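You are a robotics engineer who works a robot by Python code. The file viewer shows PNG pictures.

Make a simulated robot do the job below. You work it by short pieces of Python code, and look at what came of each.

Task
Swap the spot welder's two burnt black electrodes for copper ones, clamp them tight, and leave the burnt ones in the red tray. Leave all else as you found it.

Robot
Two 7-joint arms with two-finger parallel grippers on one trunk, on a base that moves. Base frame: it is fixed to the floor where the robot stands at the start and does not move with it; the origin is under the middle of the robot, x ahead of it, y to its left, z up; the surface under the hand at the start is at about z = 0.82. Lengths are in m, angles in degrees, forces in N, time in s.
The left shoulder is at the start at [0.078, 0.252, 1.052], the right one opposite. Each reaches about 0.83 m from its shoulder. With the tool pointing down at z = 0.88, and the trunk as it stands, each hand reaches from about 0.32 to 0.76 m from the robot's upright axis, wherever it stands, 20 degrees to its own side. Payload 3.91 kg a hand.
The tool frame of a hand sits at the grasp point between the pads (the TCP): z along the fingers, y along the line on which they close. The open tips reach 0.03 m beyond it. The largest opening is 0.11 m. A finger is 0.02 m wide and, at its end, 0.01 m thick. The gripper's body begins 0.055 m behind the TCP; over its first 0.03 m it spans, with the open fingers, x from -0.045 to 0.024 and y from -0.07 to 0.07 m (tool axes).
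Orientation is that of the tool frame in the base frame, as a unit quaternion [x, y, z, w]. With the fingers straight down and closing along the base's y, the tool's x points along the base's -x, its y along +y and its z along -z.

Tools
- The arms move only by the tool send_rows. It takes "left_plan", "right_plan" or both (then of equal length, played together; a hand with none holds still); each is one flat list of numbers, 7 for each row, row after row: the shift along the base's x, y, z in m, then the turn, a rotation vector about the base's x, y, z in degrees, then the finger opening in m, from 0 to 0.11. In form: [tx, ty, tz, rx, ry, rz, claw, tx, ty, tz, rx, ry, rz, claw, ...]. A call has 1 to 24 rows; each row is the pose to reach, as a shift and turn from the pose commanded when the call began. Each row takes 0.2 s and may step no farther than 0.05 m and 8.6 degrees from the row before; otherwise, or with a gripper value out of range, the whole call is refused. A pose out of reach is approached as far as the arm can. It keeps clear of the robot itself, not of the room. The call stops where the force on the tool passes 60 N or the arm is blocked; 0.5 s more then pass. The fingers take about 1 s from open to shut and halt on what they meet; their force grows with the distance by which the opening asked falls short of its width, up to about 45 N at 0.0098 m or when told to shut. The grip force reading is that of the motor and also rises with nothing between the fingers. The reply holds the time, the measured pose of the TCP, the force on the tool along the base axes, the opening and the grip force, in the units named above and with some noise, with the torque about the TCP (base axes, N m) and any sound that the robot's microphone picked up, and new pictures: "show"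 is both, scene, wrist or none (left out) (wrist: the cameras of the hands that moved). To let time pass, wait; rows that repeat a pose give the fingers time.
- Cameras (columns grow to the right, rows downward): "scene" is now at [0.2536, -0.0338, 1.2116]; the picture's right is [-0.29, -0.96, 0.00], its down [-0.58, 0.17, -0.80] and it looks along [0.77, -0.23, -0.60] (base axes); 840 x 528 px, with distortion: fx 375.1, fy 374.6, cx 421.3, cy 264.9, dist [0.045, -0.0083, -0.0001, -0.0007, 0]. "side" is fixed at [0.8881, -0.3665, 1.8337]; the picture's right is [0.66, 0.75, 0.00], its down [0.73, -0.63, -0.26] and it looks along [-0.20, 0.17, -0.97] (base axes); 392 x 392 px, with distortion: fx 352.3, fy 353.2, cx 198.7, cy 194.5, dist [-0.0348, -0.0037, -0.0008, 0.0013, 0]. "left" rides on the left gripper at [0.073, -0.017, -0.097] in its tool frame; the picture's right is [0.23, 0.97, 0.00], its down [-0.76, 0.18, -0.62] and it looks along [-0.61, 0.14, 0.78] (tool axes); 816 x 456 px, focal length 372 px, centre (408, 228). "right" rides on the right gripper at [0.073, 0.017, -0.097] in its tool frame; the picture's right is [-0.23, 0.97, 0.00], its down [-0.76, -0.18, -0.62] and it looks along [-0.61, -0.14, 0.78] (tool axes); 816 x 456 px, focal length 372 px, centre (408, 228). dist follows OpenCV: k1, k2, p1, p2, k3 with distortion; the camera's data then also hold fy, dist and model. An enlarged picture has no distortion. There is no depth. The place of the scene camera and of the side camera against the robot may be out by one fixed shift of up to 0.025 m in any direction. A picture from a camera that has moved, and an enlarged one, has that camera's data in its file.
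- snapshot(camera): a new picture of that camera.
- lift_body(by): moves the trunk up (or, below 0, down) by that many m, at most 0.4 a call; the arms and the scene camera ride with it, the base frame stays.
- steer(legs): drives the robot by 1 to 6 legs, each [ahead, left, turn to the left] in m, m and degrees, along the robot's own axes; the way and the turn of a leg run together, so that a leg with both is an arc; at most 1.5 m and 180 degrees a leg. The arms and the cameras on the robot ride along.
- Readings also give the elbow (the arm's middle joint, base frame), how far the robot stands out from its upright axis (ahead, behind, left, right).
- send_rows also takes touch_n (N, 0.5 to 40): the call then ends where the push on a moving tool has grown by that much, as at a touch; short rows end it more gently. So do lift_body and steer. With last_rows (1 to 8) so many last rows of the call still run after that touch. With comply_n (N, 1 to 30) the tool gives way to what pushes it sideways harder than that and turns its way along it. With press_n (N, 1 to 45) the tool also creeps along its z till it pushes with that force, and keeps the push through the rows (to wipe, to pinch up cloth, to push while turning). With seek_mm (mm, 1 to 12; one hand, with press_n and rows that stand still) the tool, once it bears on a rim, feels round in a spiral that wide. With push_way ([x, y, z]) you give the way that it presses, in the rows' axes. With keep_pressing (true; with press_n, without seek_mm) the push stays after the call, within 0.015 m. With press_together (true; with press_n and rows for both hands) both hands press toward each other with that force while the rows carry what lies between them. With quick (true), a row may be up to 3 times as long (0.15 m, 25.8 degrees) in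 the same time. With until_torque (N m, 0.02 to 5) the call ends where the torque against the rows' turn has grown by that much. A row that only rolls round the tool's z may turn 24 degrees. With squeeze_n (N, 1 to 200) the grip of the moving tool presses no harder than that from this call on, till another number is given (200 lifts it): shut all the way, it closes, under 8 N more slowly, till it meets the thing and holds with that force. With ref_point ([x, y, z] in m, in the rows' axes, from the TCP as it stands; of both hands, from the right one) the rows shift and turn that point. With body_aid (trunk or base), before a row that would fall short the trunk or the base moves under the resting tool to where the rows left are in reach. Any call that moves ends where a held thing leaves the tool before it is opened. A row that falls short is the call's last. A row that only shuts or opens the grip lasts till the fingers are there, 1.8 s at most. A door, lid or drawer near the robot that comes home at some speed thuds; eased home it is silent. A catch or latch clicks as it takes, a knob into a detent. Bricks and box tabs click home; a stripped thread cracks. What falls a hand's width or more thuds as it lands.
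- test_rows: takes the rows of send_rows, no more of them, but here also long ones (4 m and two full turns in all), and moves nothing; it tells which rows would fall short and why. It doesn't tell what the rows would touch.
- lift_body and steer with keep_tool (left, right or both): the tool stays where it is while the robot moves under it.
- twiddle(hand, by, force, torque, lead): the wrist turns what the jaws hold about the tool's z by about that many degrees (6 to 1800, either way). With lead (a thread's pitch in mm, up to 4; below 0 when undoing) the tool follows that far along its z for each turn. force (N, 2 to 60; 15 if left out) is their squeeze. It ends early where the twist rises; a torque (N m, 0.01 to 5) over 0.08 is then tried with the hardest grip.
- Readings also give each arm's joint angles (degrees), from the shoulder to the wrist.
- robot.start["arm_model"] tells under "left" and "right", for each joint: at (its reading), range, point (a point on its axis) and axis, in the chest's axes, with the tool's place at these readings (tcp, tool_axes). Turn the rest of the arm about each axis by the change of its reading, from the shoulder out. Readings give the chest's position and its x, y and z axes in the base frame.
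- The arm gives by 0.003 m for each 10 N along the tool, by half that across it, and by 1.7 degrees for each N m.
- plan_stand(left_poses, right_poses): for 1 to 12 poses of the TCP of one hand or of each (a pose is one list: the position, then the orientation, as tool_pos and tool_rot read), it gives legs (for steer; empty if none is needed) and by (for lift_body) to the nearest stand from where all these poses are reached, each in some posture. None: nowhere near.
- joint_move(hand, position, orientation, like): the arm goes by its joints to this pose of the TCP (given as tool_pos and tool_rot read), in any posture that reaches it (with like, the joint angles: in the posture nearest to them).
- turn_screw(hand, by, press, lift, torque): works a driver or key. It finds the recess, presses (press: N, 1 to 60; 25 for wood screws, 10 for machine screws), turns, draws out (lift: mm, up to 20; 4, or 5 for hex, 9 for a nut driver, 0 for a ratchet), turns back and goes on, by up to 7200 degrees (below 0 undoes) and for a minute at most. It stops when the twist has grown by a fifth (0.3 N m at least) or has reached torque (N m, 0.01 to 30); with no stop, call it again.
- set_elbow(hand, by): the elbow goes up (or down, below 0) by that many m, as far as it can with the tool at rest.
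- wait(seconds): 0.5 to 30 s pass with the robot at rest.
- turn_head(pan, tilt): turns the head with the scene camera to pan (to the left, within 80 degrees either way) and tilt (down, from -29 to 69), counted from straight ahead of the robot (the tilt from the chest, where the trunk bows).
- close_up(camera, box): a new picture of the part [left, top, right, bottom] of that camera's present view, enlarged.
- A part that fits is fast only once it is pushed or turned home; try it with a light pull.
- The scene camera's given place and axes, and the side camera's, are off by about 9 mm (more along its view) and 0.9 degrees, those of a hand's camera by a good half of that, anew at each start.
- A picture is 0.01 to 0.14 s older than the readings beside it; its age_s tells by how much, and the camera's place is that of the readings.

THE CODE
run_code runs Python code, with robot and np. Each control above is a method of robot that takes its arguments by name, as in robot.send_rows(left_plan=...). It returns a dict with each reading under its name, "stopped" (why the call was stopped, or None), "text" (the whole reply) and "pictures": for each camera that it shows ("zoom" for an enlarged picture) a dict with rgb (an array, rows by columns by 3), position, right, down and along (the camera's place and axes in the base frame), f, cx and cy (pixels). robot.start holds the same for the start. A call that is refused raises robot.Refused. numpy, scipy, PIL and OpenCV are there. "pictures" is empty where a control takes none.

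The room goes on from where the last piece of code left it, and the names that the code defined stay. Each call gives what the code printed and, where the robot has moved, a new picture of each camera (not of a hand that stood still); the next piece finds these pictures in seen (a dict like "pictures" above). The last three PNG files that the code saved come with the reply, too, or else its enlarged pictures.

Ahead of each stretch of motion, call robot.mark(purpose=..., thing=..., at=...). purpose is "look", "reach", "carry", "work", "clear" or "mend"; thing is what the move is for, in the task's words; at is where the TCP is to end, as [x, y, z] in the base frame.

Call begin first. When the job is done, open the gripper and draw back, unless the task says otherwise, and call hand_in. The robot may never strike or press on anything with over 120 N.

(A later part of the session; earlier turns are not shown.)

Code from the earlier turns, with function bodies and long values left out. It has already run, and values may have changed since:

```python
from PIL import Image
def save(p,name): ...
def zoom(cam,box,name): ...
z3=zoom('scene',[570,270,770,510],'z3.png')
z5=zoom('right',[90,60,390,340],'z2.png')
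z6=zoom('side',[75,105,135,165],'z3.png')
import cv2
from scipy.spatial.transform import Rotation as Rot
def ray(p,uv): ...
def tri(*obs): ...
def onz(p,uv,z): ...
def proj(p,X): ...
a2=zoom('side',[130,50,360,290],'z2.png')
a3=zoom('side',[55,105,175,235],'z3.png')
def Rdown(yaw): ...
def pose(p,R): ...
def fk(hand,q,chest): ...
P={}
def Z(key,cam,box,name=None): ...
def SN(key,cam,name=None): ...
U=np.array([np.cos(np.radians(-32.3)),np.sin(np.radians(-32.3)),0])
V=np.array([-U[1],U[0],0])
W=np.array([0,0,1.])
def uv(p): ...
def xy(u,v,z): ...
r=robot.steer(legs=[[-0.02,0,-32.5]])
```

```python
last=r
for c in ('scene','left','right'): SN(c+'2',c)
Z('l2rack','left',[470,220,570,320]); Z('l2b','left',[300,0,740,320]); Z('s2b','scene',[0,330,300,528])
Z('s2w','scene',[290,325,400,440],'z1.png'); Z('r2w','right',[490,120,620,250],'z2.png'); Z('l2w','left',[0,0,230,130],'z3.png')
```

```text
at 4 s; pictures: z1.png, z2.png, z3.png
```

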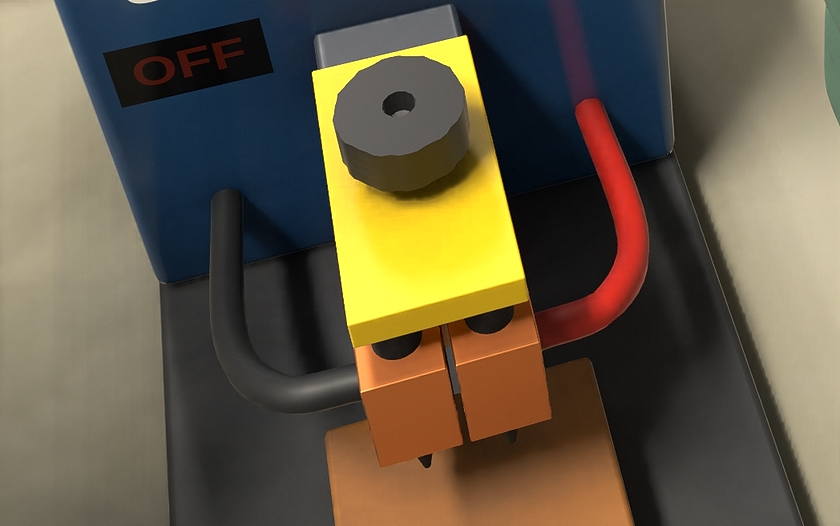

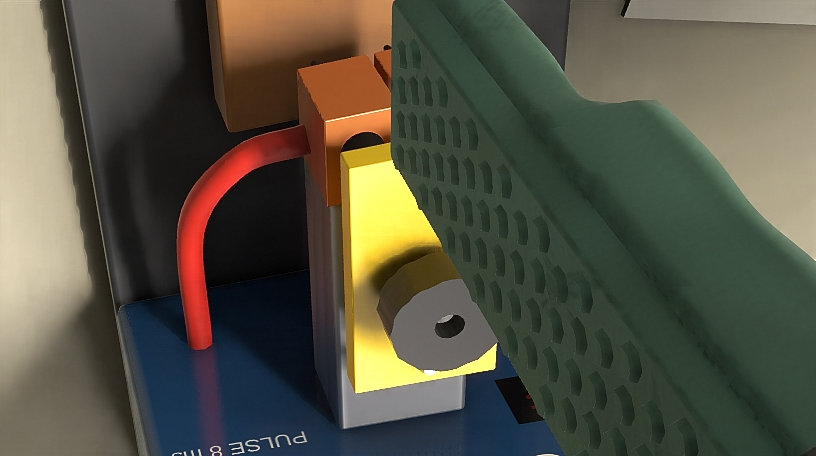

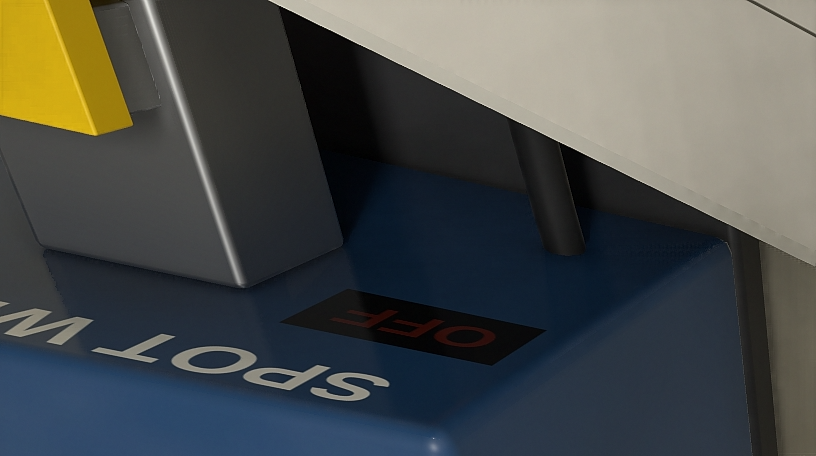

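```python
from scipy.optimize import least_squares
OBS={}
OBS['s1w']=dict(pFL=(379,244),pFR=(520,273),pBL=(370,53),pBR=(490,74),qFL=(376,259),qFR=(515,289),nut=(454,107),LtL=(361,287),LtR=(429,302),LbL=(343,340),LbR=(406,353),LtB=(361,214),RtL=(436,304),RtR=(503,320),RbL=(412,356),RbR=(476,370),bb=(87,273))
OBS['r1w']=dict(pFR=(296,189),pFL=(432,229),pBL=(391,431),qFR=(303,177),qFL=(435,218),nut=(328,357),RtR=(314,151),RtL=(380,173),RbR=(344,119),RbL=(402,139),LtR=(386,175),LtL=(450,195),LbR=(408,141),LbL=(466,160),LtB=(433,271),bb=(668,265))
OBS['r0w2']=dict(pFR=(244,305),qFR=(261,285),RtR=(281,244),RtL=(373,268),RbR=(333,182),RbL=(416,206),LtR=(383,272),LtL=(471,296),LbR=(425,209),LbL=(504,232),bb=(780,319))
OBS['s0w']=dict(pFL=(424,214),pFR=(569,240),pBL=(384,59),qFL=(415,231),qFR=(559,258),LtL=(400,261),LtR=(467,275),LbL=(370,317),LbR=(432,330),LtB=(386,198),RtL=(474,277),RtR=(543,291),RbL=(439,332),RbR=(504,346),nut=(486,88))
OBS['d0w']=dict(pFR=(118,82),pFL=(222,67),pBL=(239,253),pBR=(134,267),nut=(163,149))
OBS['s2w']=dict(pFL=(349,325),pFR=(525,280),pBL=(312,71),pBR=(467,35),qFL=(353,347),qFR=(528,300),nut=(398.5,103.5),LtL=(362,392),LtR=(447,370),LbL=(378,467),LbR=(462,445),RtL=(455,367),RtR=(540,344),RbL=(470,442),RbR=(551,419),o1=(104,53),o2=(259,18),o3=(273,72),o4=(122,107))
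OBS['r2w']=dict(pFR=(350,168),qFR=(341,152),pBR=(356,393),pBL=(496,370),nut=(450,325.5),RtR=(325,122),RbR=(298,69),RbL=(366,56),bb=(623,16),o3=(495,380))
OBS['l2w']=dict(pBL=(96,135),o1=(494,365),o2=(280,322),o3=(348,289),o4=(546,330))
OBS['r0w']=dict(o3=(459,358),o4=(536,374),o2=(448,390))
OBS['scene1']=dict(TL=(213,205),TR=(487,303),tc=(67,484))
OBS['scene0']=dict(TL=(165,118))
OBS['scene2']=dict(TR=(184,342))
OBS['right1']=dict(TR=(413,243),tc=(811,112))
OBS['right2']=dict(TR=(796,222))
OBS['left2']=dict(TL=(719,310))
OBS['left1']=dict(tc=(464,91))
OBS['left0']=dict(tc=(479,133))
OBS['d0all']=dict(TL=(308,95),TR=(26,67),tc=(279,30),bb=(46,160))
for k in ('right2','r2w','scene2','s2w'): print(k,P[k]['position'],P[k]['along'])
CAL={c:np.zeros(6) for c in ('scene','side','left','right')}
def corr(p,c=None):
    c=CAL[p['cam']] if c is None else c
    Rm=np.array([p['right'],p['down'],p['along']],float).T
    R2=Rm@Rot.from_rotvec(c[3:]).as_matrix()
    q=dict(p); q['position']=np.array(p['position'])+Rm@c[:3]; q['right'],q['down'],q['along']=R2.T
    return q
def C(k): return corr(P[k])
def norm_xy(p,uvp):
    o,d=ray(p,uvp); Rm=np.array([p['right'],p['down'],p['along']],float).T; v=np.linalg.solve(Rm,d); return v[:2]/v[2]
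PT={}
EXTRA=[]
def BA(verbose=True):
    cams=['scene','side','left','right']
    cnt={}
    for k,o in OBS.items():
        for n in o: cnt.setdefault(n,[]).append(k)
    names=[n for n in cnt if len(cnt[n])>1]
    X0=np.array([tri(*[(C(k),OBS[k][n]) for k in cnt[n]])[0] for n in names])
    rows=[(k,n) for n in names for k in cnt[n]]
    ci=np.array([cams.index(P[k]['cam']) for k,n in rows]); pi=np.array([names.index(n) for k,n in rows])
    Rm=np.array([np.array([P[k]['right'],P[k]['down'],P[k]['along']],float) for k,n in rows]); pos=np.array([P[k]['position'] for k,n in rows])
    m=np.array([norm_xy(P[k],OBS[k][n]) for k,n in rows]); sg=np.array([np.hypot(1.2/P[k]['f'],0.0006) for k,n in rows])
    def res(x):
        c=x[:24].reshape(4,6); X=x[24:].reshape(-1,3)
        v=np.einsum('nij,nj->ni',Rm,X[pi]-pos)-c[ci,:3]
        dR=Rot.from_rotvec(c[:,3:]).as_matrix()[ci]
        v=np.einsum('nji,nj->ni',dR,v)
        e=(v[:,:2]/v[:,2:]-m)/sg[:,None]
        pr=c/np.array([[.012]*3+[.012]*3]*2+[[.004]*3+[.007]*3]*2)
        ex=[f(dict(zip(cams,c)),dict(zip(names,X))) for f in EXTRA]
        return np.concatenate([e.ravel(),pr.ravel()]+[np.ravel(q) for q in ex])
    s=least_squares(res,np.concatenate([np.concatenate([CAL[c] for c in cams]),X0.ravel()]),loss='soft_l1',f_scale=2,x_scale=0.01)
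    cov=np.linalg.pinv(s.jac.T@s.jac); sd=np.sqrt(np.diag(cov))
    for i,c in enumerate(cams):
        CAL[c]=s.x[6*i:6*i+6]; print(c,CAL[c][:3]*1e3,np.degrees(CAL[c][3:]),'sd',sd[6*i:6*i+3]*1e3)
    e=s.fun[:2*len(rows)].reshape(-1,2); print('rms',np.sqrt((e**2).mean()),[(rows[i],e[i].round(1)) for i in range(len(rows)) if np.abs(e[i]).max()>2.5])
    for i,n in enumerate(names):
        PT[n]=s.x[24+3*i:27+3*i]
        if verbose is True or (verbose and n in verbose): print(n,PT[n],'uv',uv(PT[n]),(sd[24+3*i:27+3*i]*1e3).round(1))
BA()
```

```text
right2 [ 0.1291 -0.2461  1.2918] [ 0.4319 -0.4515 -0.7807]
r2w [ 0.1291 -0.2461  1.2918] [ 0.4319 -0.4515 -0.7807]
scene2 [ 0.1372 -0.1355  1.344 ] [ 0.5163 -0.6097 -0.6014]
s2w [ 0.1372 -0.1355  1.344 ] [ 0.5163 -0.6097 -0.6014]
scene [4.8653 9.5005 1.8684] [ 0.2912 -0.1362  0.6906] sd [1.4826 2.5063 1.8619]
side [-4.8378 -2.0392 -8.1484] [-0.4152 -0.3536  0.3097] sd [6.6351 6.1757 5.0913]
left [ 0.1033 -5.4251  0.5171] [ 0.28    0.0336 -0.3026] sd [2.8533 2.6199 2.5142]
right [-6.1593  0.2982 -4.812 ] [-0.6902 -0.0637  0.0002] sd [1.336  1.9904 2.4181]
rms 0.6408246081970086 [(('s0w', 'pBL'), array([-0.7, -4.2])), (('scene1', 'TR'), array([0.3, 3. ]))]
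pFL [ 0.374  -0.2591  0.9657] uv [ 0.4546 -0.0191  0.9657] [1.2 1.7 3.2]
pFR [ 0.3505 -0.2962  0.9661] uv [ 0.4545 -0.0631  0.9661] [1.3 1.7 3.1]
pBL [ 0.4463 -0.3054  0.9667] uv [ 0.5404 -0.0197  0.9667] [1.4 2.  3.1]
pBR [ 0.4228 -0.3423  0.9669] uv [ 0.5403 -0.0634  0.9669] [1.5 2.  3.2]
qFL [ 0.3738 -0.2592  0.9569] uv [ 0.4545 -0.0194  0.9569] [1.3 1.8 3.3]
qFR [ 0.35   -0.2961  0.9576] uv [ 0.4541 -0.0632  0.9576] [1.3 1.7 3.1]
nut [ 0.4009 -0.3024  0.9887] uv [ 0.5004 -0.0413  0.9887] [1.4 1.8 3.1]
LtL [ 0.3723 -0.2571  0.9418] uv [ 0.4521 -0.0183  0.9418] [1.3 1.8 3.3]
LtR [ 0.3604 -0.2752  0.9423] uv [ 0.4517 -0.04    0.9423] [1.3 1.7 3.3]
LbL [ 0.3716 -0.2563  0.9089] uv [ 0.451  -0.0181  0.9089] [1.3 1.8 3.4]
LbR [ 0.3603 -0.2751  0.9081] uv [ 0.4515 -0.04    0.9081] [1.3 1.8 3.3]
LtB [ 0.3977 -0.2737  0.9417] uv [ 0.4824 -0.0188  0.9417] [1.5 2.  3.5]
RtL [ 0.3591 -0.277   0.9424] uv [ 0.4515 -0.0422  0.9424] [1.3 1.7 3.3]
RtR [ 0.3475 -0.2956  0.9422] uv [ 0.4517 -0.0642  0.9422] [1.3 1.7 3.2]
RbL [ 0.3592 -0.2774  0.9074] uv [ 0.4519 -0.0425  0.9074] [1.3 1.7 3.2]
RbR [ 0.3473 -0.2952  0.9083] uv [ 0.4513 -0.064   0.9083] [1.3 1.7 3.2]
bb [ 0.4702 -0.2066  0.8193] uv [0.5078 0.0766 0.8193] [1.7 2.  3.6]
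o1 [ 0.5119 -0.2767  0.9524] uv [0.5805 0.0397 0.9524] [1.5 2.2 3.2]
o2 [ 0.4873 -0.3146  0.9535] uv [ 0.58   -0.0055  0.9535] [1.5 2.2 3.2]
o3 [ 0.4872 -0.3145  0.9299] uv [ 0.5799 -0.0055  0.9299] [1.5 2.2 3.2]
o4 [ 0.5113 -0.2763  0.9295] uv [0.5798 0.0397 0.9295] [1.5 2.2 3.2]
TL [0.7533 0.1063 1.083 ] uv [0.5799 0.4923 1.083 ] [3.5 2.9 3.4]
TR [ 0.4409 -0.1752  1.0834] uv [0.4663 0.0875 1.0834] [1.7 1.8 3.2]
tc [0.5639 0.3367 0.8143] uv [0.2967 0.5859 0.8143] [2.7 2.8 4.7]
at 4 s; pictures: none, as the robot has not moved
```

```python
from PIL import ImageDraw
print('pin',uv(tri((C('d0w'),(181,233)),(C('r2w'),(430,370)),(C('s1w'),(433,72)))[0]))
print('nut dia',np.linalg.norm(onz(C('s2w'),(333,112),0.9887)-onz(C('s2w'),(466,100),0.9887)))
def tool(h,r=None):
    r=r or last; return np.array(r[h+'_tool_pos']),Rot.from_quat(r[h+'_tool_rot'])
# nominal camera mounts, from the pictures and readings so far
MNT={}
for h in ('left','right'):
    s=1 if h=='left' else -1
    Rc=np.array([[.23*s,.97,0],[-.76,.18*s,-.62],[-.61,.14*s,.78]]).T
    for p,rr in ((P[h+'0'],robot.start),(P[h+'2'],last)):
        t,R=tool(h,rr); Rm=np.array([p['right'],p['down'],p['along']]).T
        print(h,R.inv().apply(p['position']-t),(R.inv().as_matrix()@Rm).T.ravel())
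def over(p,pts,name,col=(255,0,255),rad=4):
    im=Image.fromarray(np.asarray(p['rgb']).astype(np.uint8)); d=ImageDraw.Draw(im)
    for X in pts:
        a,b=proj(p,X); d.line([a-rad,b,a+rad,b],fill=col); d.line([a,b-rad,a,b+rad],fill=col)
    im.save(name)
Z('r2f1','right',[230,160,330,250]);Z('r2f2','right',[520,100,620,190]);Z('s2f','scene',[400,190,720,390])
t,R=tool('right')
pts=[t+R.apply([x,y,z]) for x in (-.01,.01) for y in (-.055,.055,-.065,.065) for z in (0.03,)]+[t+R.apply([x,y,0]) for x in (-.01,.01) for y in (-.055,.055)]
over(C('r2f1'),pts,'z1.png');over(C('r2f2'),pts,'z2.png');over(C('s2f'),pts,'z3.png')
```

```text
pin [ 0.5311 -0.0412  0.9722]
nut dia 0.0341018332309807
left [ 0.0733 -0.0178 -0.0971] [ 0.2272  0.9738  0.0017 -0.7616  0.1788 -0.6228 -0.6068  0.1403  0.7824]
left [ 0.0728 -0.0176 -0.0991] [ 0.2262  0.9741  0.0019 -0.7628  0.1783 -0.6216 -0.6058  0.1391  0.7833]
right [ 0.0746  0.0183 -0.097 ] [-0.2278  0.9738 -0.0018 -0.7604 -0.1789 -0.6244 -0.6084 -0.1408  0.7812]
right [ 0.0732  0.0181 -0.0978] [-0.2301  0.9732 -0.0005 -0.7603 -0.1801 -0.6241 -0.6074 -0.1432  0.7813]
at 4 s; pictures: z1.png, z2.png, z3.png
```

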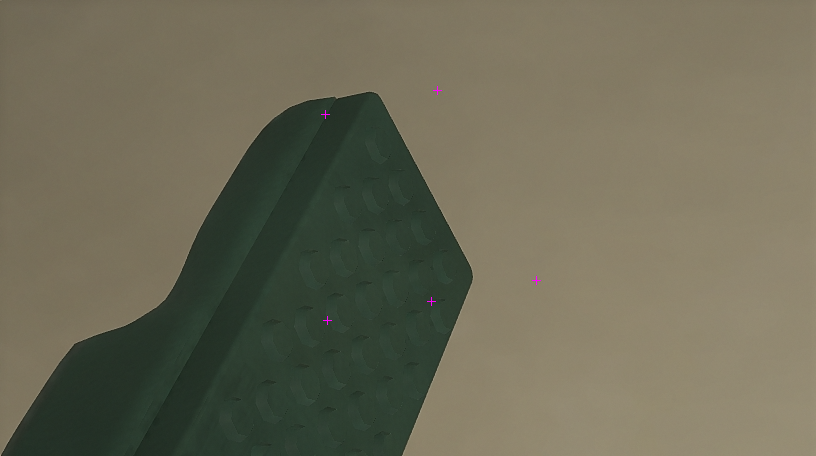

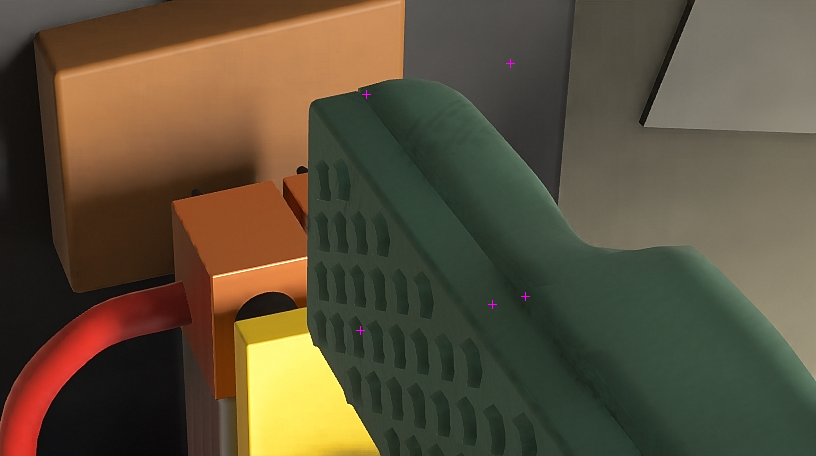

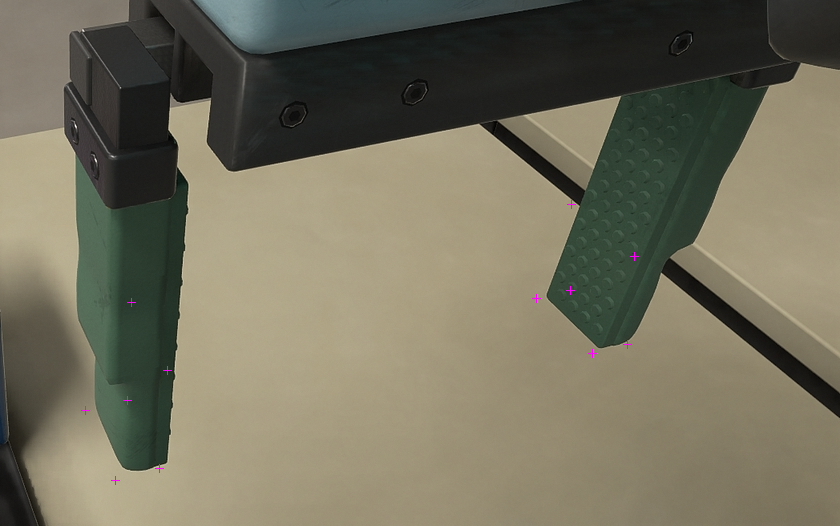

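```python
for h in ('left','right'):
    s=1 if h=='left' else -1
    Rc=np.array([[.2278*s,.9737,0.001*s],[-.7613,.179*s,-.6232],[-.6071,.1408*s,.782]]).T
    MNT[h]=(np.array([0.0733,-0.0174*s,-0.0974]),Rot.from_matrix(Rc).as_matrix())
def intool(p):
    q=dict(p); q['position']=MNT[p['cam']][0]; q['right'],q['down'],q['along']=MNT[p['cam']][1].T; return q
Z('l2f1','left',[190,120,290,210],'z1.png');Z('l2f2','left',[500,180,600,270],'z2.png')
print(robot.snapshot(camera='right')['text'])
```

```text
taken
at 4 s; pictures: z1.png, z2.png
```

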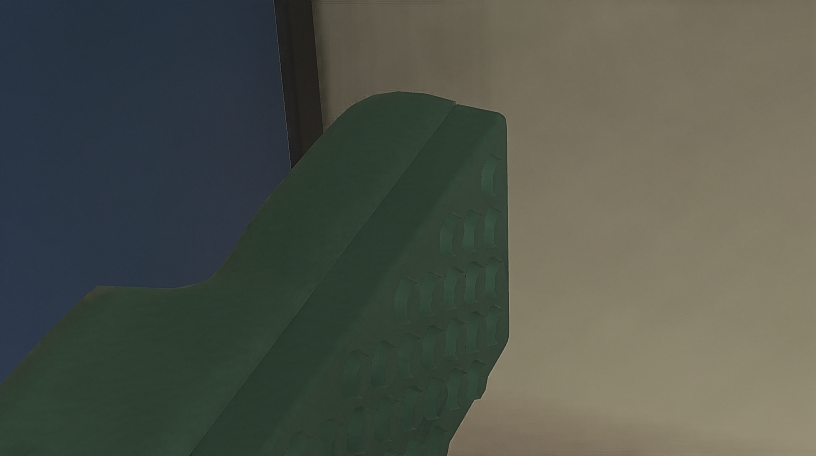

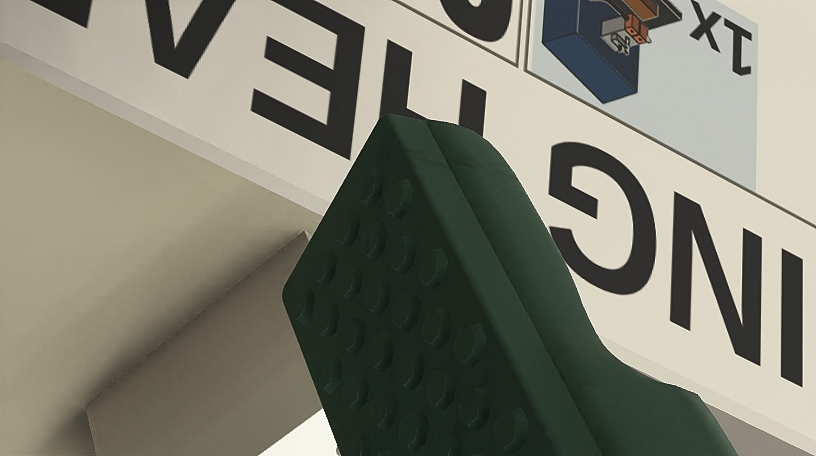

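```python
FW,FY,FZ=0.0098,0.0552,0.0298
FO=[('r2f1',(377,90),1,-1),('r2f1',(475,275),-1,-1),('r2f2',(309,102),1,1),('r2f2',(308,338),-1,1),
    ('l2f1',(506,113),1,-1),('l2f1',(509,342),-1,-1),('l2f2',(385,113),1,1),('l2f2',(281,295),-1,1)]
t2,R2=tool('right'); t2=(t2+P['right2']['position']-R2.apply(MNT['right'][0]))/2
def ex_f(c,X):
    out=[]
    for k,px,sx,sy in FO:
        p=corr(intool(P[k]),c[P[k]['cam']]); out.append((proj(p,[sx*FW,sy*FY,FZ])-px)/5)
    p=corr(P['s2f'],c['scene'])
    for px,sx,sy in (((546,297),-1,-1),((600,349),1,-1),((167,463),1,1)):
        out.append((proj(p,t2+R2.apply([sx*FW,sy*FY,FZ]))-px)/4)
    return np.array(out)
EXTRA[:]=[ex_f]
OBS['s0w'].pop('pBL')
BA(); print(ex_f(CAL,PT).round(1).tolist())
```

```text
scene [ 3.4961 10.2747  1.8614] [ 0.2759 -0.5795  0.4306] sd [0.7612 0.5284 0.4504]
side [ 2.8396 -2.7352 -5.5575] [-0.2771 -0.5292  0.0764] sd [6.2078 5.9061 3.8821]
left [ 0.1403 -6.5936  0.3537] [ 0.3268  0.624  -0.3898] sd [0.5169 0.6251 0.4863]
right [-1.4866  0.7078 -5.0928] [-0.6184 -0.0027 -0.4055] sd [0.3931 0.3364 0.455 ]
rms 0.6461705299752243 [(('scene1', 'TR'), array([-0.1,  2.8]))]
pFL [ 0.3754 -0.255   0.9662] uv [ 0.4535 -0.0149  0.9662] [0.6 0.7 0.9]
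pFR [ 0.3522 -0.292   0.9667] uv [ 0.4538 -0.0586  0.9667] [0.5 0.7 0.8]
pBL [ 0.4483 -0.3007  0.9671] uv [ 0.5396 -0.0146  0.9671] [0.7 0.7 0.8]
pBR [ 0.4248 -0.3376  0.9673] uv [ 0.5395 -0.0584  0.9673] [0.8 0.8 0.9]
qFL [ 0.3751 -0.2551  0.9576] uv [ 0.4533 -0.0152  0.9576] [0.7 0.8 1.2]
qFR [ 0.3517 -0.292   0.9582] uv [ 0.4533 -0.0588  0.9582] [0.6 0.7 0.9]
nut [ 0.4026 -0.2979  0.9891] uv [ 0.4994 -0.0367  0.9891] [0.6 0.7 0.8]
LtL [ 0.3736 -0.2528  0.9425] uv [ 0.4509 -0.014   0.9425] [0.8 0.9 1.5]
LtR [ 0.362  -0.2711  0.9429] uv [ 0.4508 -0.0357  0.9429] [0.7 0.8 1.2]
LbL [ 0.3727 -0.2521  0.9099] uv [ 0.4497 -0.0139  0.9099] [0.8 0.9 1.5]
LbR [ 0.3617 -0.2709  0.9089] uv [ 0.4505 -0.0357  0.9089] [0.7 0.9 1.4]
LtB [ 0.3991 -0.2694  0.9421] uv [ 0.4813 -0.0145  0.9421] [1.  1.2 1.8]
RtL [ 0.3606 -0.2729  0.943 ] uv [ 0.4506 -0.038   0.943 ] [0.7 0.8 1.2]
RtR [ 0.3493 -0.2915  0.9428] uv [ 0.451  -0.0598  0.9428] [0.6 0.7 0.9]
RbL [ 0.3607 -0.2732  0.9082] uv [ 0.4509 -0.0382  0.9082] [0.6 0.8 1.1]
RbR [ 0.3489 -0.2912  0.909 ] uv [ 0.4505 -0.0597  0.909 ] [0.6 0.8 1.1]
bb [ 0.4712 -0.2021  0.8193] uv [0.5063 0.0809 0.8193] [1.3 0.9 1.9]
o1 [ 0.5129 -0.2713  0.9533] uv [0.5785 0.0447 0.9533] [0.8 0.9 1. ]
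o2 [ 0.489  -0.3093  0.954 ] uv [ 0.5786 -0.0002  0.954 ] [0.8 0.9 1. ]
o3 [ 0.4889 -0.3094  0.9302] uv [ 0.5786 -0.0002  0.9302] [0.9 0.9 1. ]
o4 [ 0.5124 -0.2709  0.9303] uv [0.5779 0.0448 0.9303] [0.9 0.9 1. ]
TL [0.7535 0.1118 1.0822] uv [0.5772 0.4971 1.0822] [2.8 1.4 1.5]
TR [ 0.4419 -0.1707  1.0834] uv [0.4648 0.0919 1.0834] [1.3 0.7 1.2]
tc [0.5608 0.3404 0.8145] uv [0.2922 0.5874 0.8145] [1.9 1.7 3.2]
[[1.1, -0.0], [1.3, 0.5], [0.8, 0.9], [0.3, -0.2], [0.7, -0.9], [0.0, -0.2], [-0.5, 0.3], [-0.9, 1.0], [1.4, 0.1], [1.7, 0.5], [0.8, 0.3]]
at 4 s; pictures: none, as the robot has not moved
```

```python
from scipy.spatial.transform import Slerp
from scipy.ndimage import gaussian_filter1d
HD=-32.1
CMD={};NAV={};GR={'left':0.11,'right':0.11}
def resync(r,hands=('left','right')):
    global last; last=r
    for h in hands: CMD[h]=list(tool(h,r)); NAV[h]=1
resync(last); CMD['right'][0]=t2; NAV['right']=2
def brief(r,hands=('left','right')):
    print('t',r['clock'],'stopped:',r['stopped'])
    for h in hands:
        t,R=tool(h,r); e=(R*Rot.from_quat([0,1,0,0]).inv()).as_euler('ZYX',degrees=True)
        print(' ',h,'uv',uv(t),'cmd',uv(CMD[h][0]),'ypr',e.round(1),'F',r[h+'_contact_force'],'T',r[h+'_ft_torque'],'w',r[h+'_gripper_width'],'g',r[h+'_grip_force'],'q',r[h+'_joint angles'])
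    known=('clock','left_','right_','trunk','robot x','stands','chest','head pan')
    for l in r['text'].split('\n'):
        if not l.startswith(known): print('  >>',l)
def path(h,wps,step=0.035,ang=7.5,blend=0.02,n=None):
    # wps: list of (pos,R,grip); gives evenly spaced, blended poses
    ps=[CMD[h][0]];Rs=[CMD[h][1]];gs=[GR[h]]
    for p,R,g in wps:
        ps.append(ps[-1] if p is None else np.array(p,float));Rs.append(Rs[-1] if R is None else R);gs.append(gs[-1] if g is None else g)
    d=[max(np.linalg.norm(ps[i+1]-ps[i])/step,np.degrees((Rs[i+1]*Rs[i].inv()).magnitude())/ang,1e-3) for i in range(len(wps))]
    s=np.r_[0,np.cumsum(d)]; n=n or max(1,int(np.ceil(s[-1]-1e-6)))
    ss=np.linspace(0,s[-1],601); pp=np.array([np.interp(ss,s,np.array(ps)[:,k]) for k in range(3)]).T
    if blend and len(wps)>1:
        sg=min(blend/step/s[-1]*600/2,140); ext=np.vstack([2*pp[0]-pp[:0:-1],pp,2*pp[-1]-pp[-2::-1]]); pp=gaussian_filter1d(ext,sg,axis=0)[600:1201]
    sl=Slerp(s,Rot.concatenate(Rs)); tt=np.minimum(np.linspace(0,s[-1],n+1)[1:],s[-1])
    return [(np.array([np.interp(t,ss,pp[:,k]) for k in range(3)]),sl(t),float(np.interp(t,s,gs))) for t in tt]
def rows_of(h,poses):
    p0,R0=CMD[h]; out=[]
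    for p,R,g in poses: out+=[float(x) for x in list(p-p0)+list(np.degrees((R*R0.inv()).as_rotvec()))+[min(max(g,0),0.11)]]
    return out
def play(plans,test=False,avg=True,quiet=False,**kw):
    global last
    n=len(list(plans.values())[0])
    if test:
        idx=sorted(set(np.linspace(0,n-1,min(n,24)).round().astype(int)))
        r=robot.test_rows(**{h+'_plan':rows_of(h,[v[i] for i in idx]) for h,v in plans.items()}); print(n,'rows:',r['text']); return r
    for i in range(0,n,24):
        r=robot.send_rows(**{h+'_plan':rows_of(h,v[i:i+24]) for h,v in plans.items()},**kw); last=r
        for h,v in plans.items():
            p,R,g=v[i:i+24][-1]; GR[h]=g; t,Rm=tool(h,r)
            if r['stopped'] or np.linalg.norm(t-p)>0.005 or 'press_n' in kw or 'comply_n' in kw: CMD[h]=[t,Rm]; NAV[h]=1
            elif avg:
                NAV[h]=min(NAV[h]+1,8); k=1/NAV[h]; CMD[h]=[p+k*(t-p),Rot.from_rotvec(k*(Rm*R.inv()).as_rotvec())*R]
            else: CMD[h]=[p,R]
        if r['stopped']: break
    if not quiet or r['stopped']: brief(r,tuple(plans))
    return r
def go(h,wps,step=0.035,ang=7.5,blend=0.02,n=None,hold=0,**kw):
    pl=path(h,wps,step,ang,blend,n); return play({h:pl+[pl[-1]]*hold},**kw)
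def around(key,cam,X,half,name=None):
    p=corr(SN('_tmp',cam)); a,b=proj(p,X); H,Wd=p['rgb'].shape[:2]
    return Z(key,cam,[max(0,a-half),max(0,b-half),min(Wd,a+half),min(H,b+half)],name)
Z('s2stud','scene',[60,440,160,528],'z0.png')
NUT=PT['nut'].copy()
wp=[(xy(0.47,-0.055,1.085),Rdown(HD),0.06),(NUT+[0,0,0.052],None,0.05)]
t_=go('right',wp,test=True)
robot.mark(purpose='reach',thing='clamp nut of the spot welder',at=[float(NUT[0]),float(NUT[1]),1.005])
r=go('right',wp)
around('r3w','right',NUT-0.02*U-[0,0,0.02],80,'z1.png')
over(C('r3w'),[PT[k] for k in PT],'z2.png')
```

```text
8 rows: every row is in reach
t 6.2 stopped: None
  right uv [ 0.501  -0.0359  1.0409] cmd [ 0.5    -0.0364  1.0411] ypr [-32.4  -0.1   0.1] F [-0.4, -0.3, 1.1] T [-0.02, -0.01, -0.03] w 0.0499 g 0.1 q [118.2, 13.5, -88.1, 82.4, -85.2, 93.6, -111.4]
  >> right joints allow a turn about the tool's z of: [310.0, -60.0]
at 6 s; pictures: scene, right, side, z0.png, z1.png, z2.png
```

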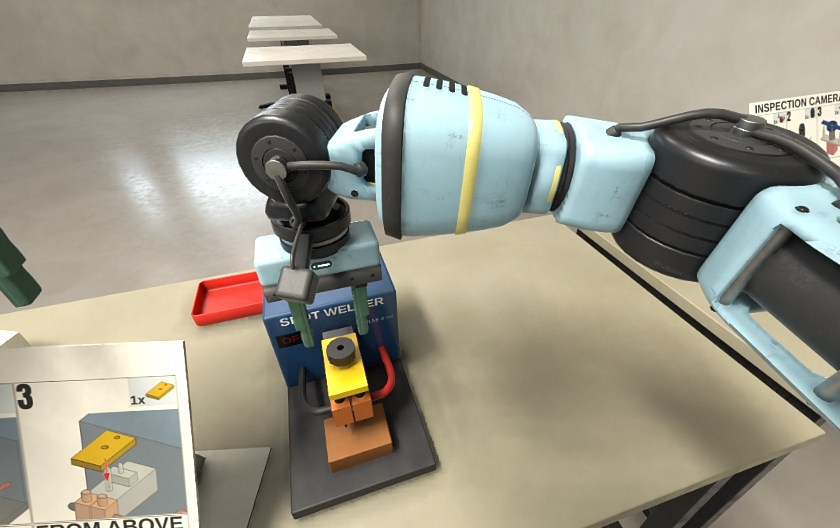

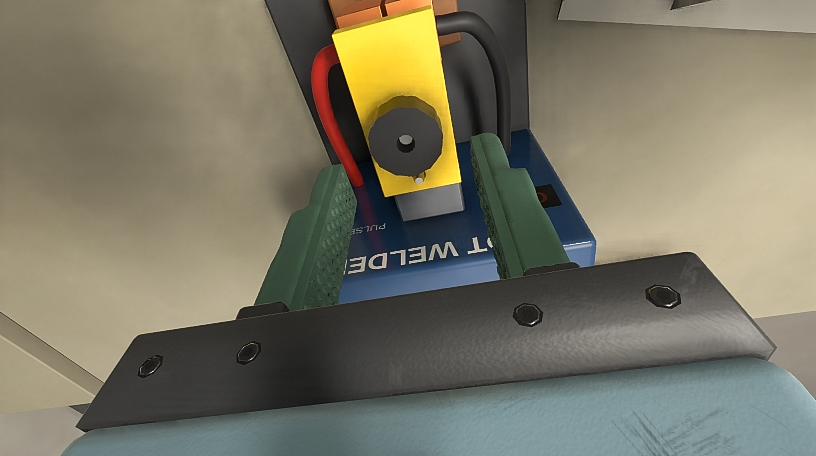

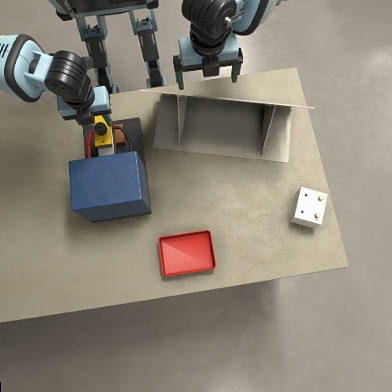

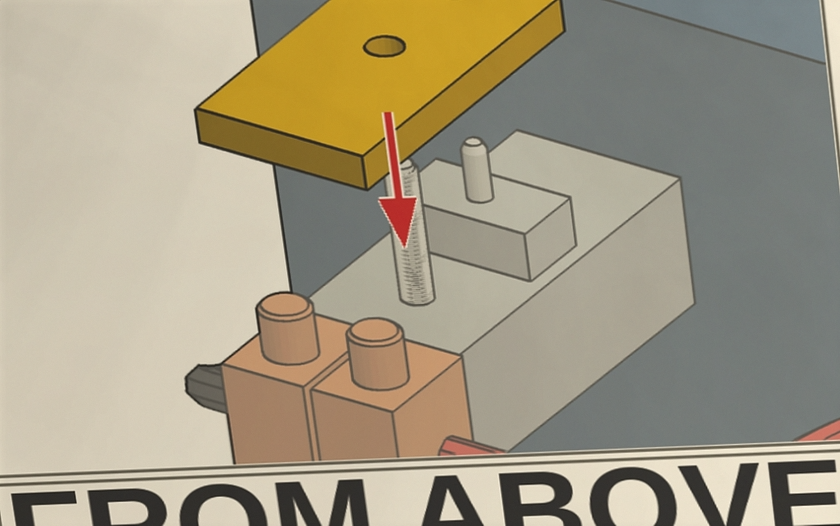

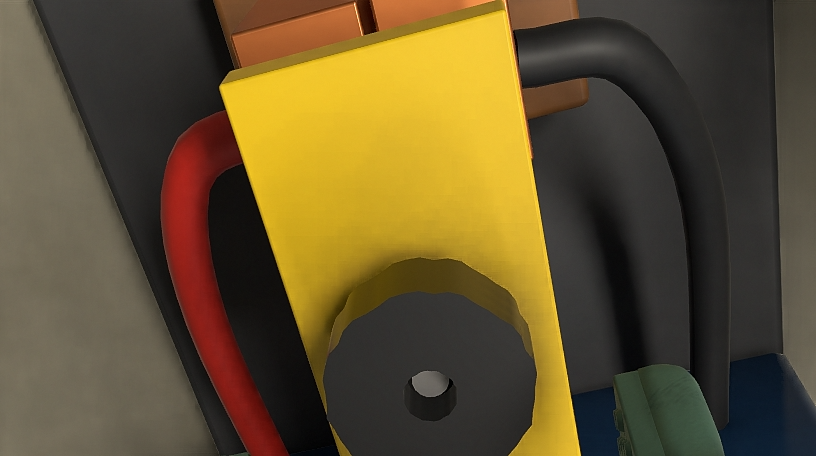

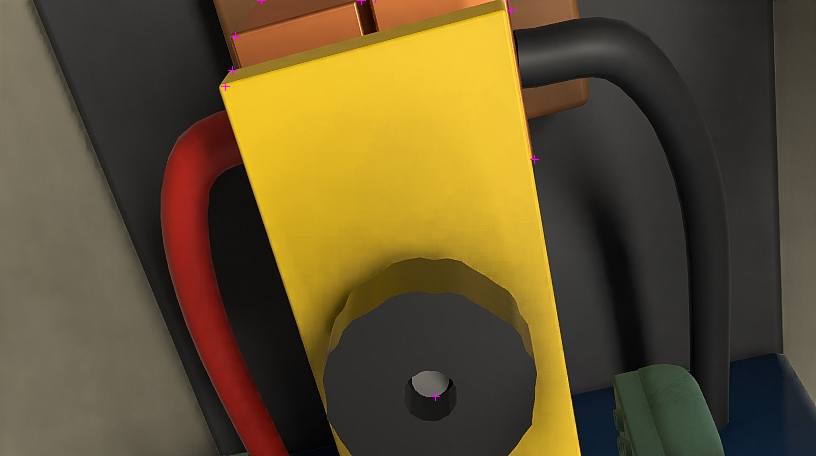

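```python
def camat(k,t,R):
    p=corr(intool(P[k])); q=dict(p); q['position']=t+R.apply(p['position'])
    for a in ('right','down','along'): q[a]=R.apply(p[a])
    return q
def locate(h,obs,R=None):
    R=CMD[h][1] if R is None else R
    f=lambda t: np.concatenate([(proj(camat(k,t,R),PT[n])-px)/max(1,P[k]['f']/700) for k,o in obs.items() for n,px in o.items()]+[(t-CMD[h][0])/0.003])
    s=least_squares(f,CMD[h][0],x_scale=0.001); print('located',uv(s.x),'minus cmd (mm)',uv(s.x-CMD[h][0])*1e3,'res',s.fun.round(1)); return s.x
SN('right3','right')
OBS['r3w']=dict(pFR=(220,87),pFL=(505,9),qFR=(230,71),RtR=(232,36),RtL=(357,2),LtB=(532,158),nut=(431,395))
OBS['right3']=dict(pBR=(384,196),pBL=(460,181),bb=(558,19),o4=(551,184),o1=(561,205))
t=locate('right',{k:OBS[k] for k in ('r3w','right3')})
off=CMD['right'][0]-t; off[2]=0
tgt=np.r_[NUT[:2],1.005]+off
r=go('right',[(tgt,Rdown(HD),0.043)],step=0.018)
around('r4n','right',NUT,70,'z1.png'); around('s4n','scene',NUT,45,'z2.png')
over(camat('r4n',*CMD['right']),[np.r_[CMD['right'][0][:2],0.9891]],'z1.png')
```

```text
located [ 0.5014 -0.0348  1.0416] minus cmd (mm) [1.4041 1.6587 0.5007] res [ 1.2 -1.   0.7  0.6 -1.2 -0.5  0.2  0.3  0.4 -0.7 -1.4  0.8 -0.6 -0.2  0.8  0.6  1.   1.1 -0.2  1.4 -0.3 -0.3  0.3 -0.6  0.7  0.2  0.2]
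t 7.3 stopped: None
  right uv [ 0.4976 -0.0388  1.0046] cmd [ 0.4979 -0.0385  1.0049] ypr [-31.9  -0.2   0.2] F [-0.1, -0.1, 0.3] T [0.0, -0.03, 0.03] w 0.0416 g 0.1 q [115.0, 14.5, -89.9, 84.5, -88.0, 90.6, -111.1]
  >> right joints allow a turn about the tool's z of: [280.0, -60.0]
at 7 s; pictures: scene, right, side, z2.png, z1.png
```

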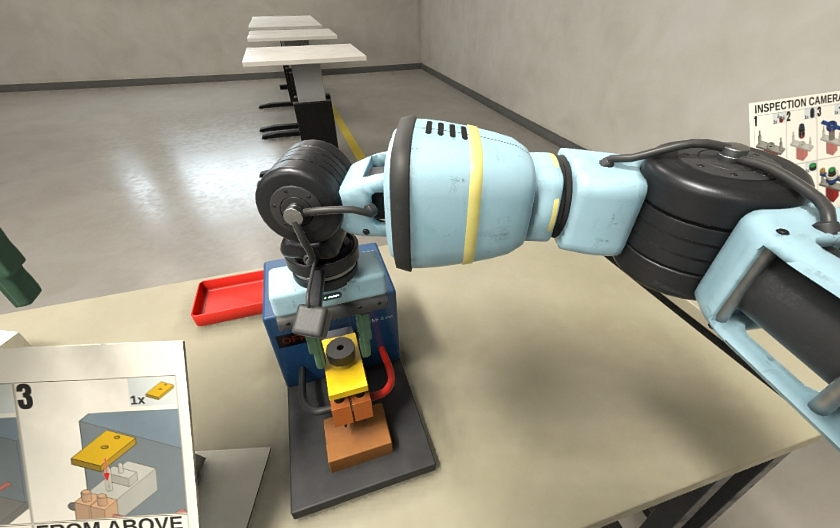

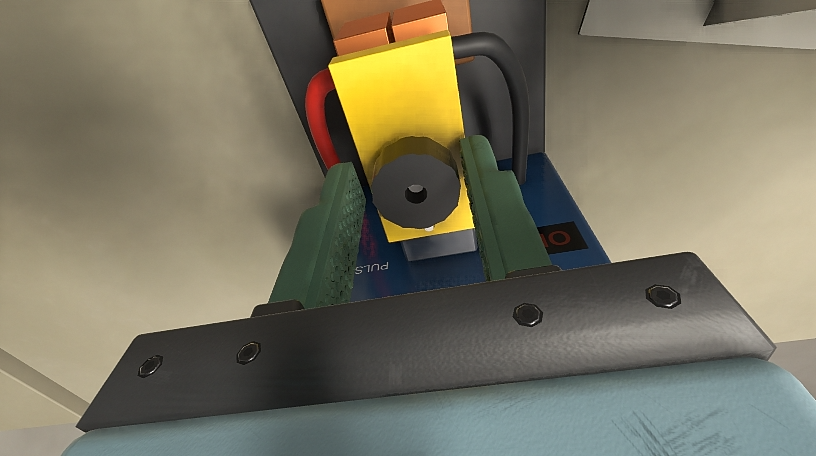

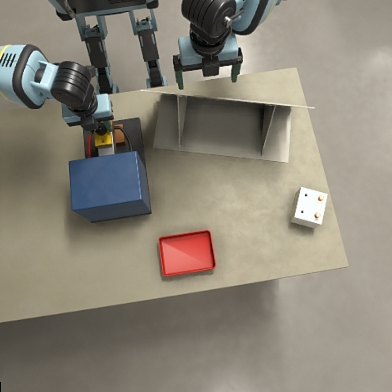

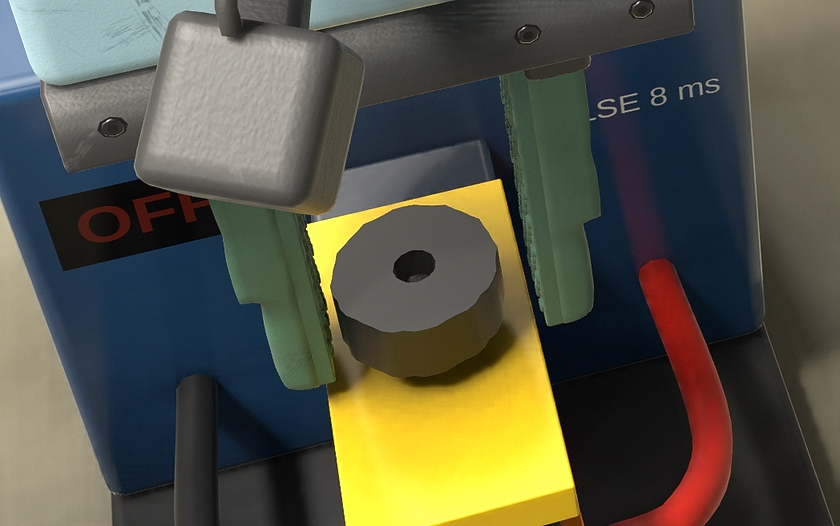

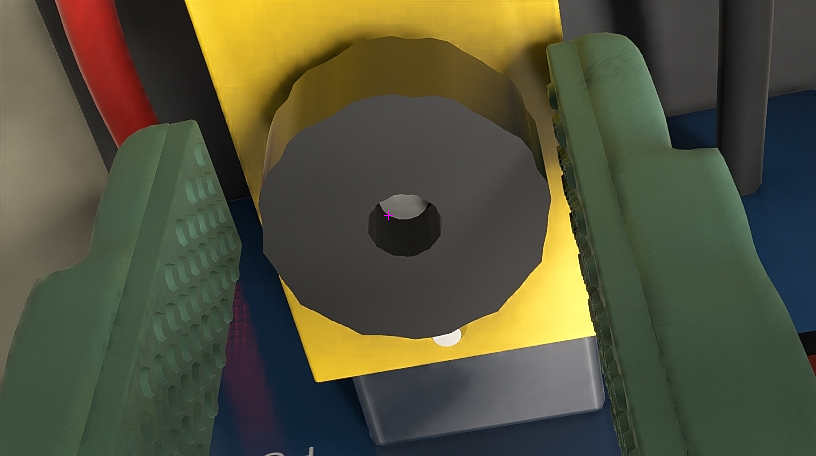

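```python
X=onz(camat('r4n',*CMD['right']),(404.5,225),0.9891); d=X-CMD['right'][0]; print(uv(d)*1e3)
r=go('right',[(np.r_[X[:2],1.005],None,0.037)])
robot.mark(purpose='work',thing='clamp nut of the spot welder',at=[float(X[0]),float(X[1]),1.007])
r=robot.twiddle(hand='right',by=-360,force=25,torque=1.5,lead=-1.5); resync(r,('right',)); brief(r,('right',))
around('r5n','right',NUT,70,'z1.png'); around('s5n','scene',NUT,45,'z2.png')
```

```text
[  1.6279   1.5037 -15.8   ]
t 7.9 stopped: None
  right uv [ 0.4992 -0.0379  1.0065] cmd [ 0.4995 -0.0371  1.0053] ypr [-31.9  -0.1   0.1] F [-0.7, 0.2, -0.4] T [-0.02, -0.02, -0.02] w 0.0367 g 0.0 q [115.1, 14.2, -89.9, 83.8, -87.9, 90.7, -111.4]
  >> right joints allow a turn about the tool's z of: [280.0, -60.0]
t 27.6 stopped: None
  right uv [ 0.4974 -0.0373  1.0092] cmd [ 0.4974 -0.0373  1.0092] ypr [-31.8   0.   -0.3] F [-0.8, -0.3, -0.4] T [0.01, 0.0, 0.0] w 0.0509 g 0.0 q [112.1, 13.7, -85.2, 83.7, -91.3, 94.9, -111.2]
  >> fingers rolled: -360.0
  >> strokes: 3
at 28 s; pictures: scene, right, side, z1.png, z2.png
```

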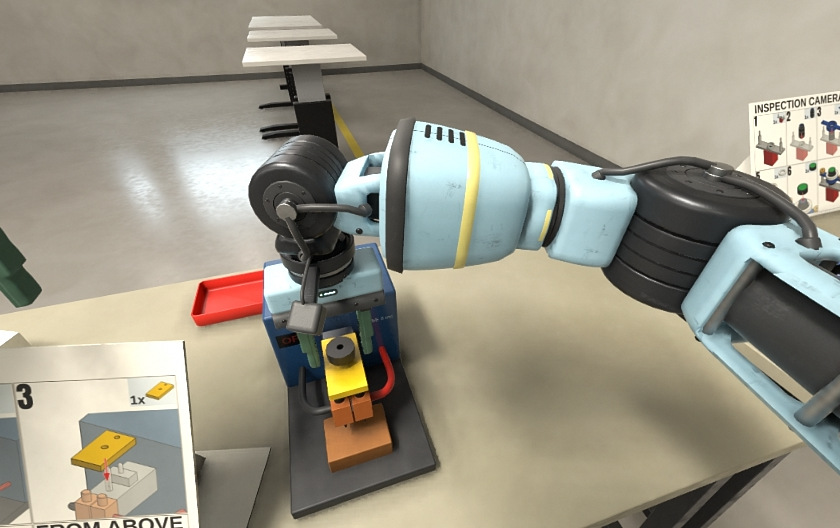

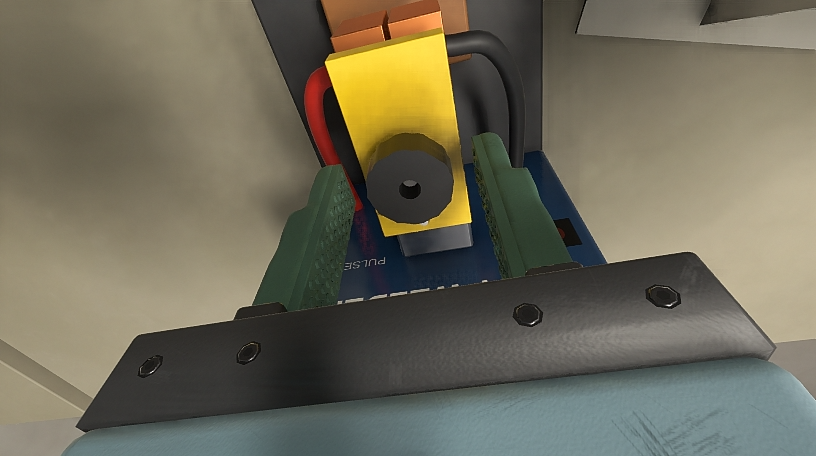

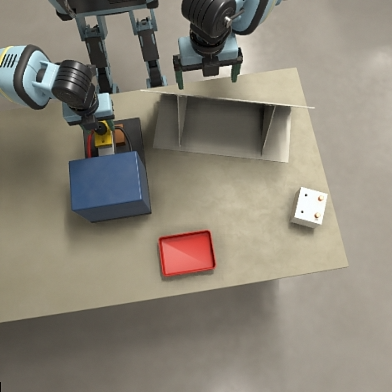

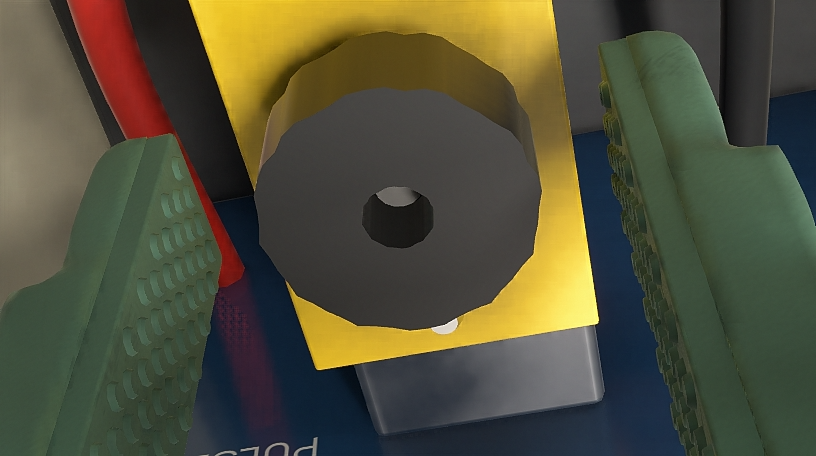

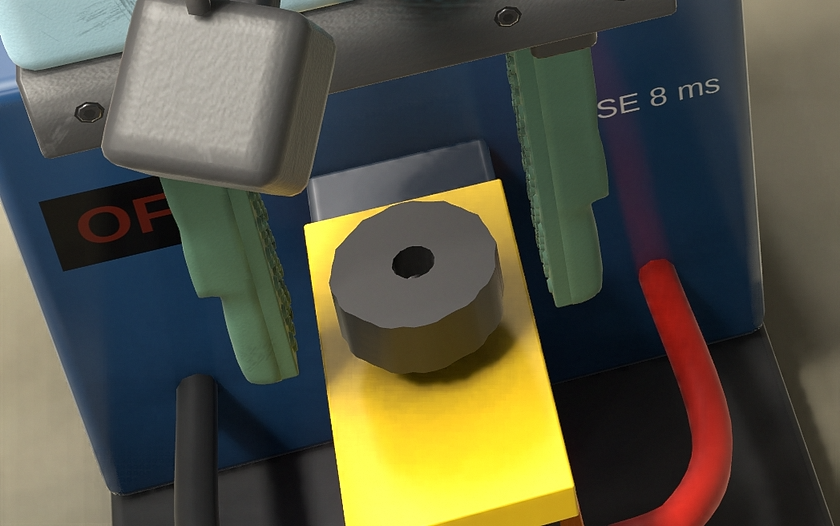

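```python
def zon(p,px,XY):
    o,d=ray(p,px); s=((np.array(XY)[:2]-o[:2])@d[:2])/(d[:2]@d[:2]); return o+s*d
def blob(k,px,thr,rad=40):
    g=np.asarray(P[k]['rgb']).astype(float).mean(2); yy,xx=np.mgrid[:g.shape[0],:g.shape[1]]
    m=((g<thr)&((xx-px[0])**2+(yy-px[1])**2<rad**2)).astype(np.uint8)
    c=max(cv2.findContours(m,cv2.RETR_EXTERNAL,cv2.CHAIN_APPROX_NONE)[0],key=cv2.contourArea); return cv2.fitEllipse(cv2.convexHull(c))
for k in ('s4n','s5n'):
    e=blob(k,(413,264),50,32); print(e,zon(C(k),e[0],NUT),zon(C(k),(500,179),PT['pBR']))
SN('right5','right')
locate('right',{'right5':dict(pFR=(326,61),pFL=(444,33),bb=(576,33)),'r5n':dict(pBR=(317,370),pBL=(598,323))})
```

```text
((413.69964599609375, 265.6427917480469), (30.66996955871582, 42.98779296875), 74.9540786743164) [ 0.4026 -0.2978  0.9895] [ 0.425  -0.3373  0.9671]
((412.7696533203125, 261.844970703125), (31.0310001373291, 42.85725784301758), 73.78840637207031) [ 0.4026 -0.2977  0.9906] [ 0.425  -0.3373  0.9671]
located [ 0.4989 -0.0361  1.0088] minus cmd (mm) [ 1.4749  1.1509 -0.3854] res [-0.3  0.3 -0.3 -0.9 -0.4  1.5  0.2 -0.2  0.5  0.1  0.6  0.1 -0.1]
at 28 s; pictures: none, as the robot has not moved
```

```python
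GR['right']=0.051
CMD['right']=[xy(0.4989,-0.0365,1.0088),Rdown(HD)];NAV['right']=4
robot.mark(purpose='work',thing='clamp nut of the spot welder',at=[float(NUT[0]),float(NUT[1]),1.013])
r=go('right',[(np.r_[NUT[:2],1.006],None,0.038)],quiet=True)
r=robot.twiddle(hand='right',by=-1800,force=15,torque=1.5,lead=-1.2); resync(r,('right',)); brief(r,('right',))
around('r6n','right',NUT,70,'z1.png'); around('s6n','scene',NUT,45,'z2.png');SN('right6','right')
```

```text
t 76.7 stopped: it has come off its thread and is still held
  right uv [ 0.4992 -0.0378  1.0137] cmd [ 0.4992 -0.0378  1.0137] ypr [ 9.2 -0.2  0.2] F [0.1, 0.0, -0.4] T [0.04, -0.02, 0.01] w 0.0334 g 13.1 q [110.7, 13.8, -82.4, 83.7, -92.6, 96.5, -152.6]
  >> fingers rolled: -1120.0
  >> strokes: 7
  >> stopped: it has come off its thread and is still held
at 77 s; pictures: scene, right, side, z1.png, z2.png
```

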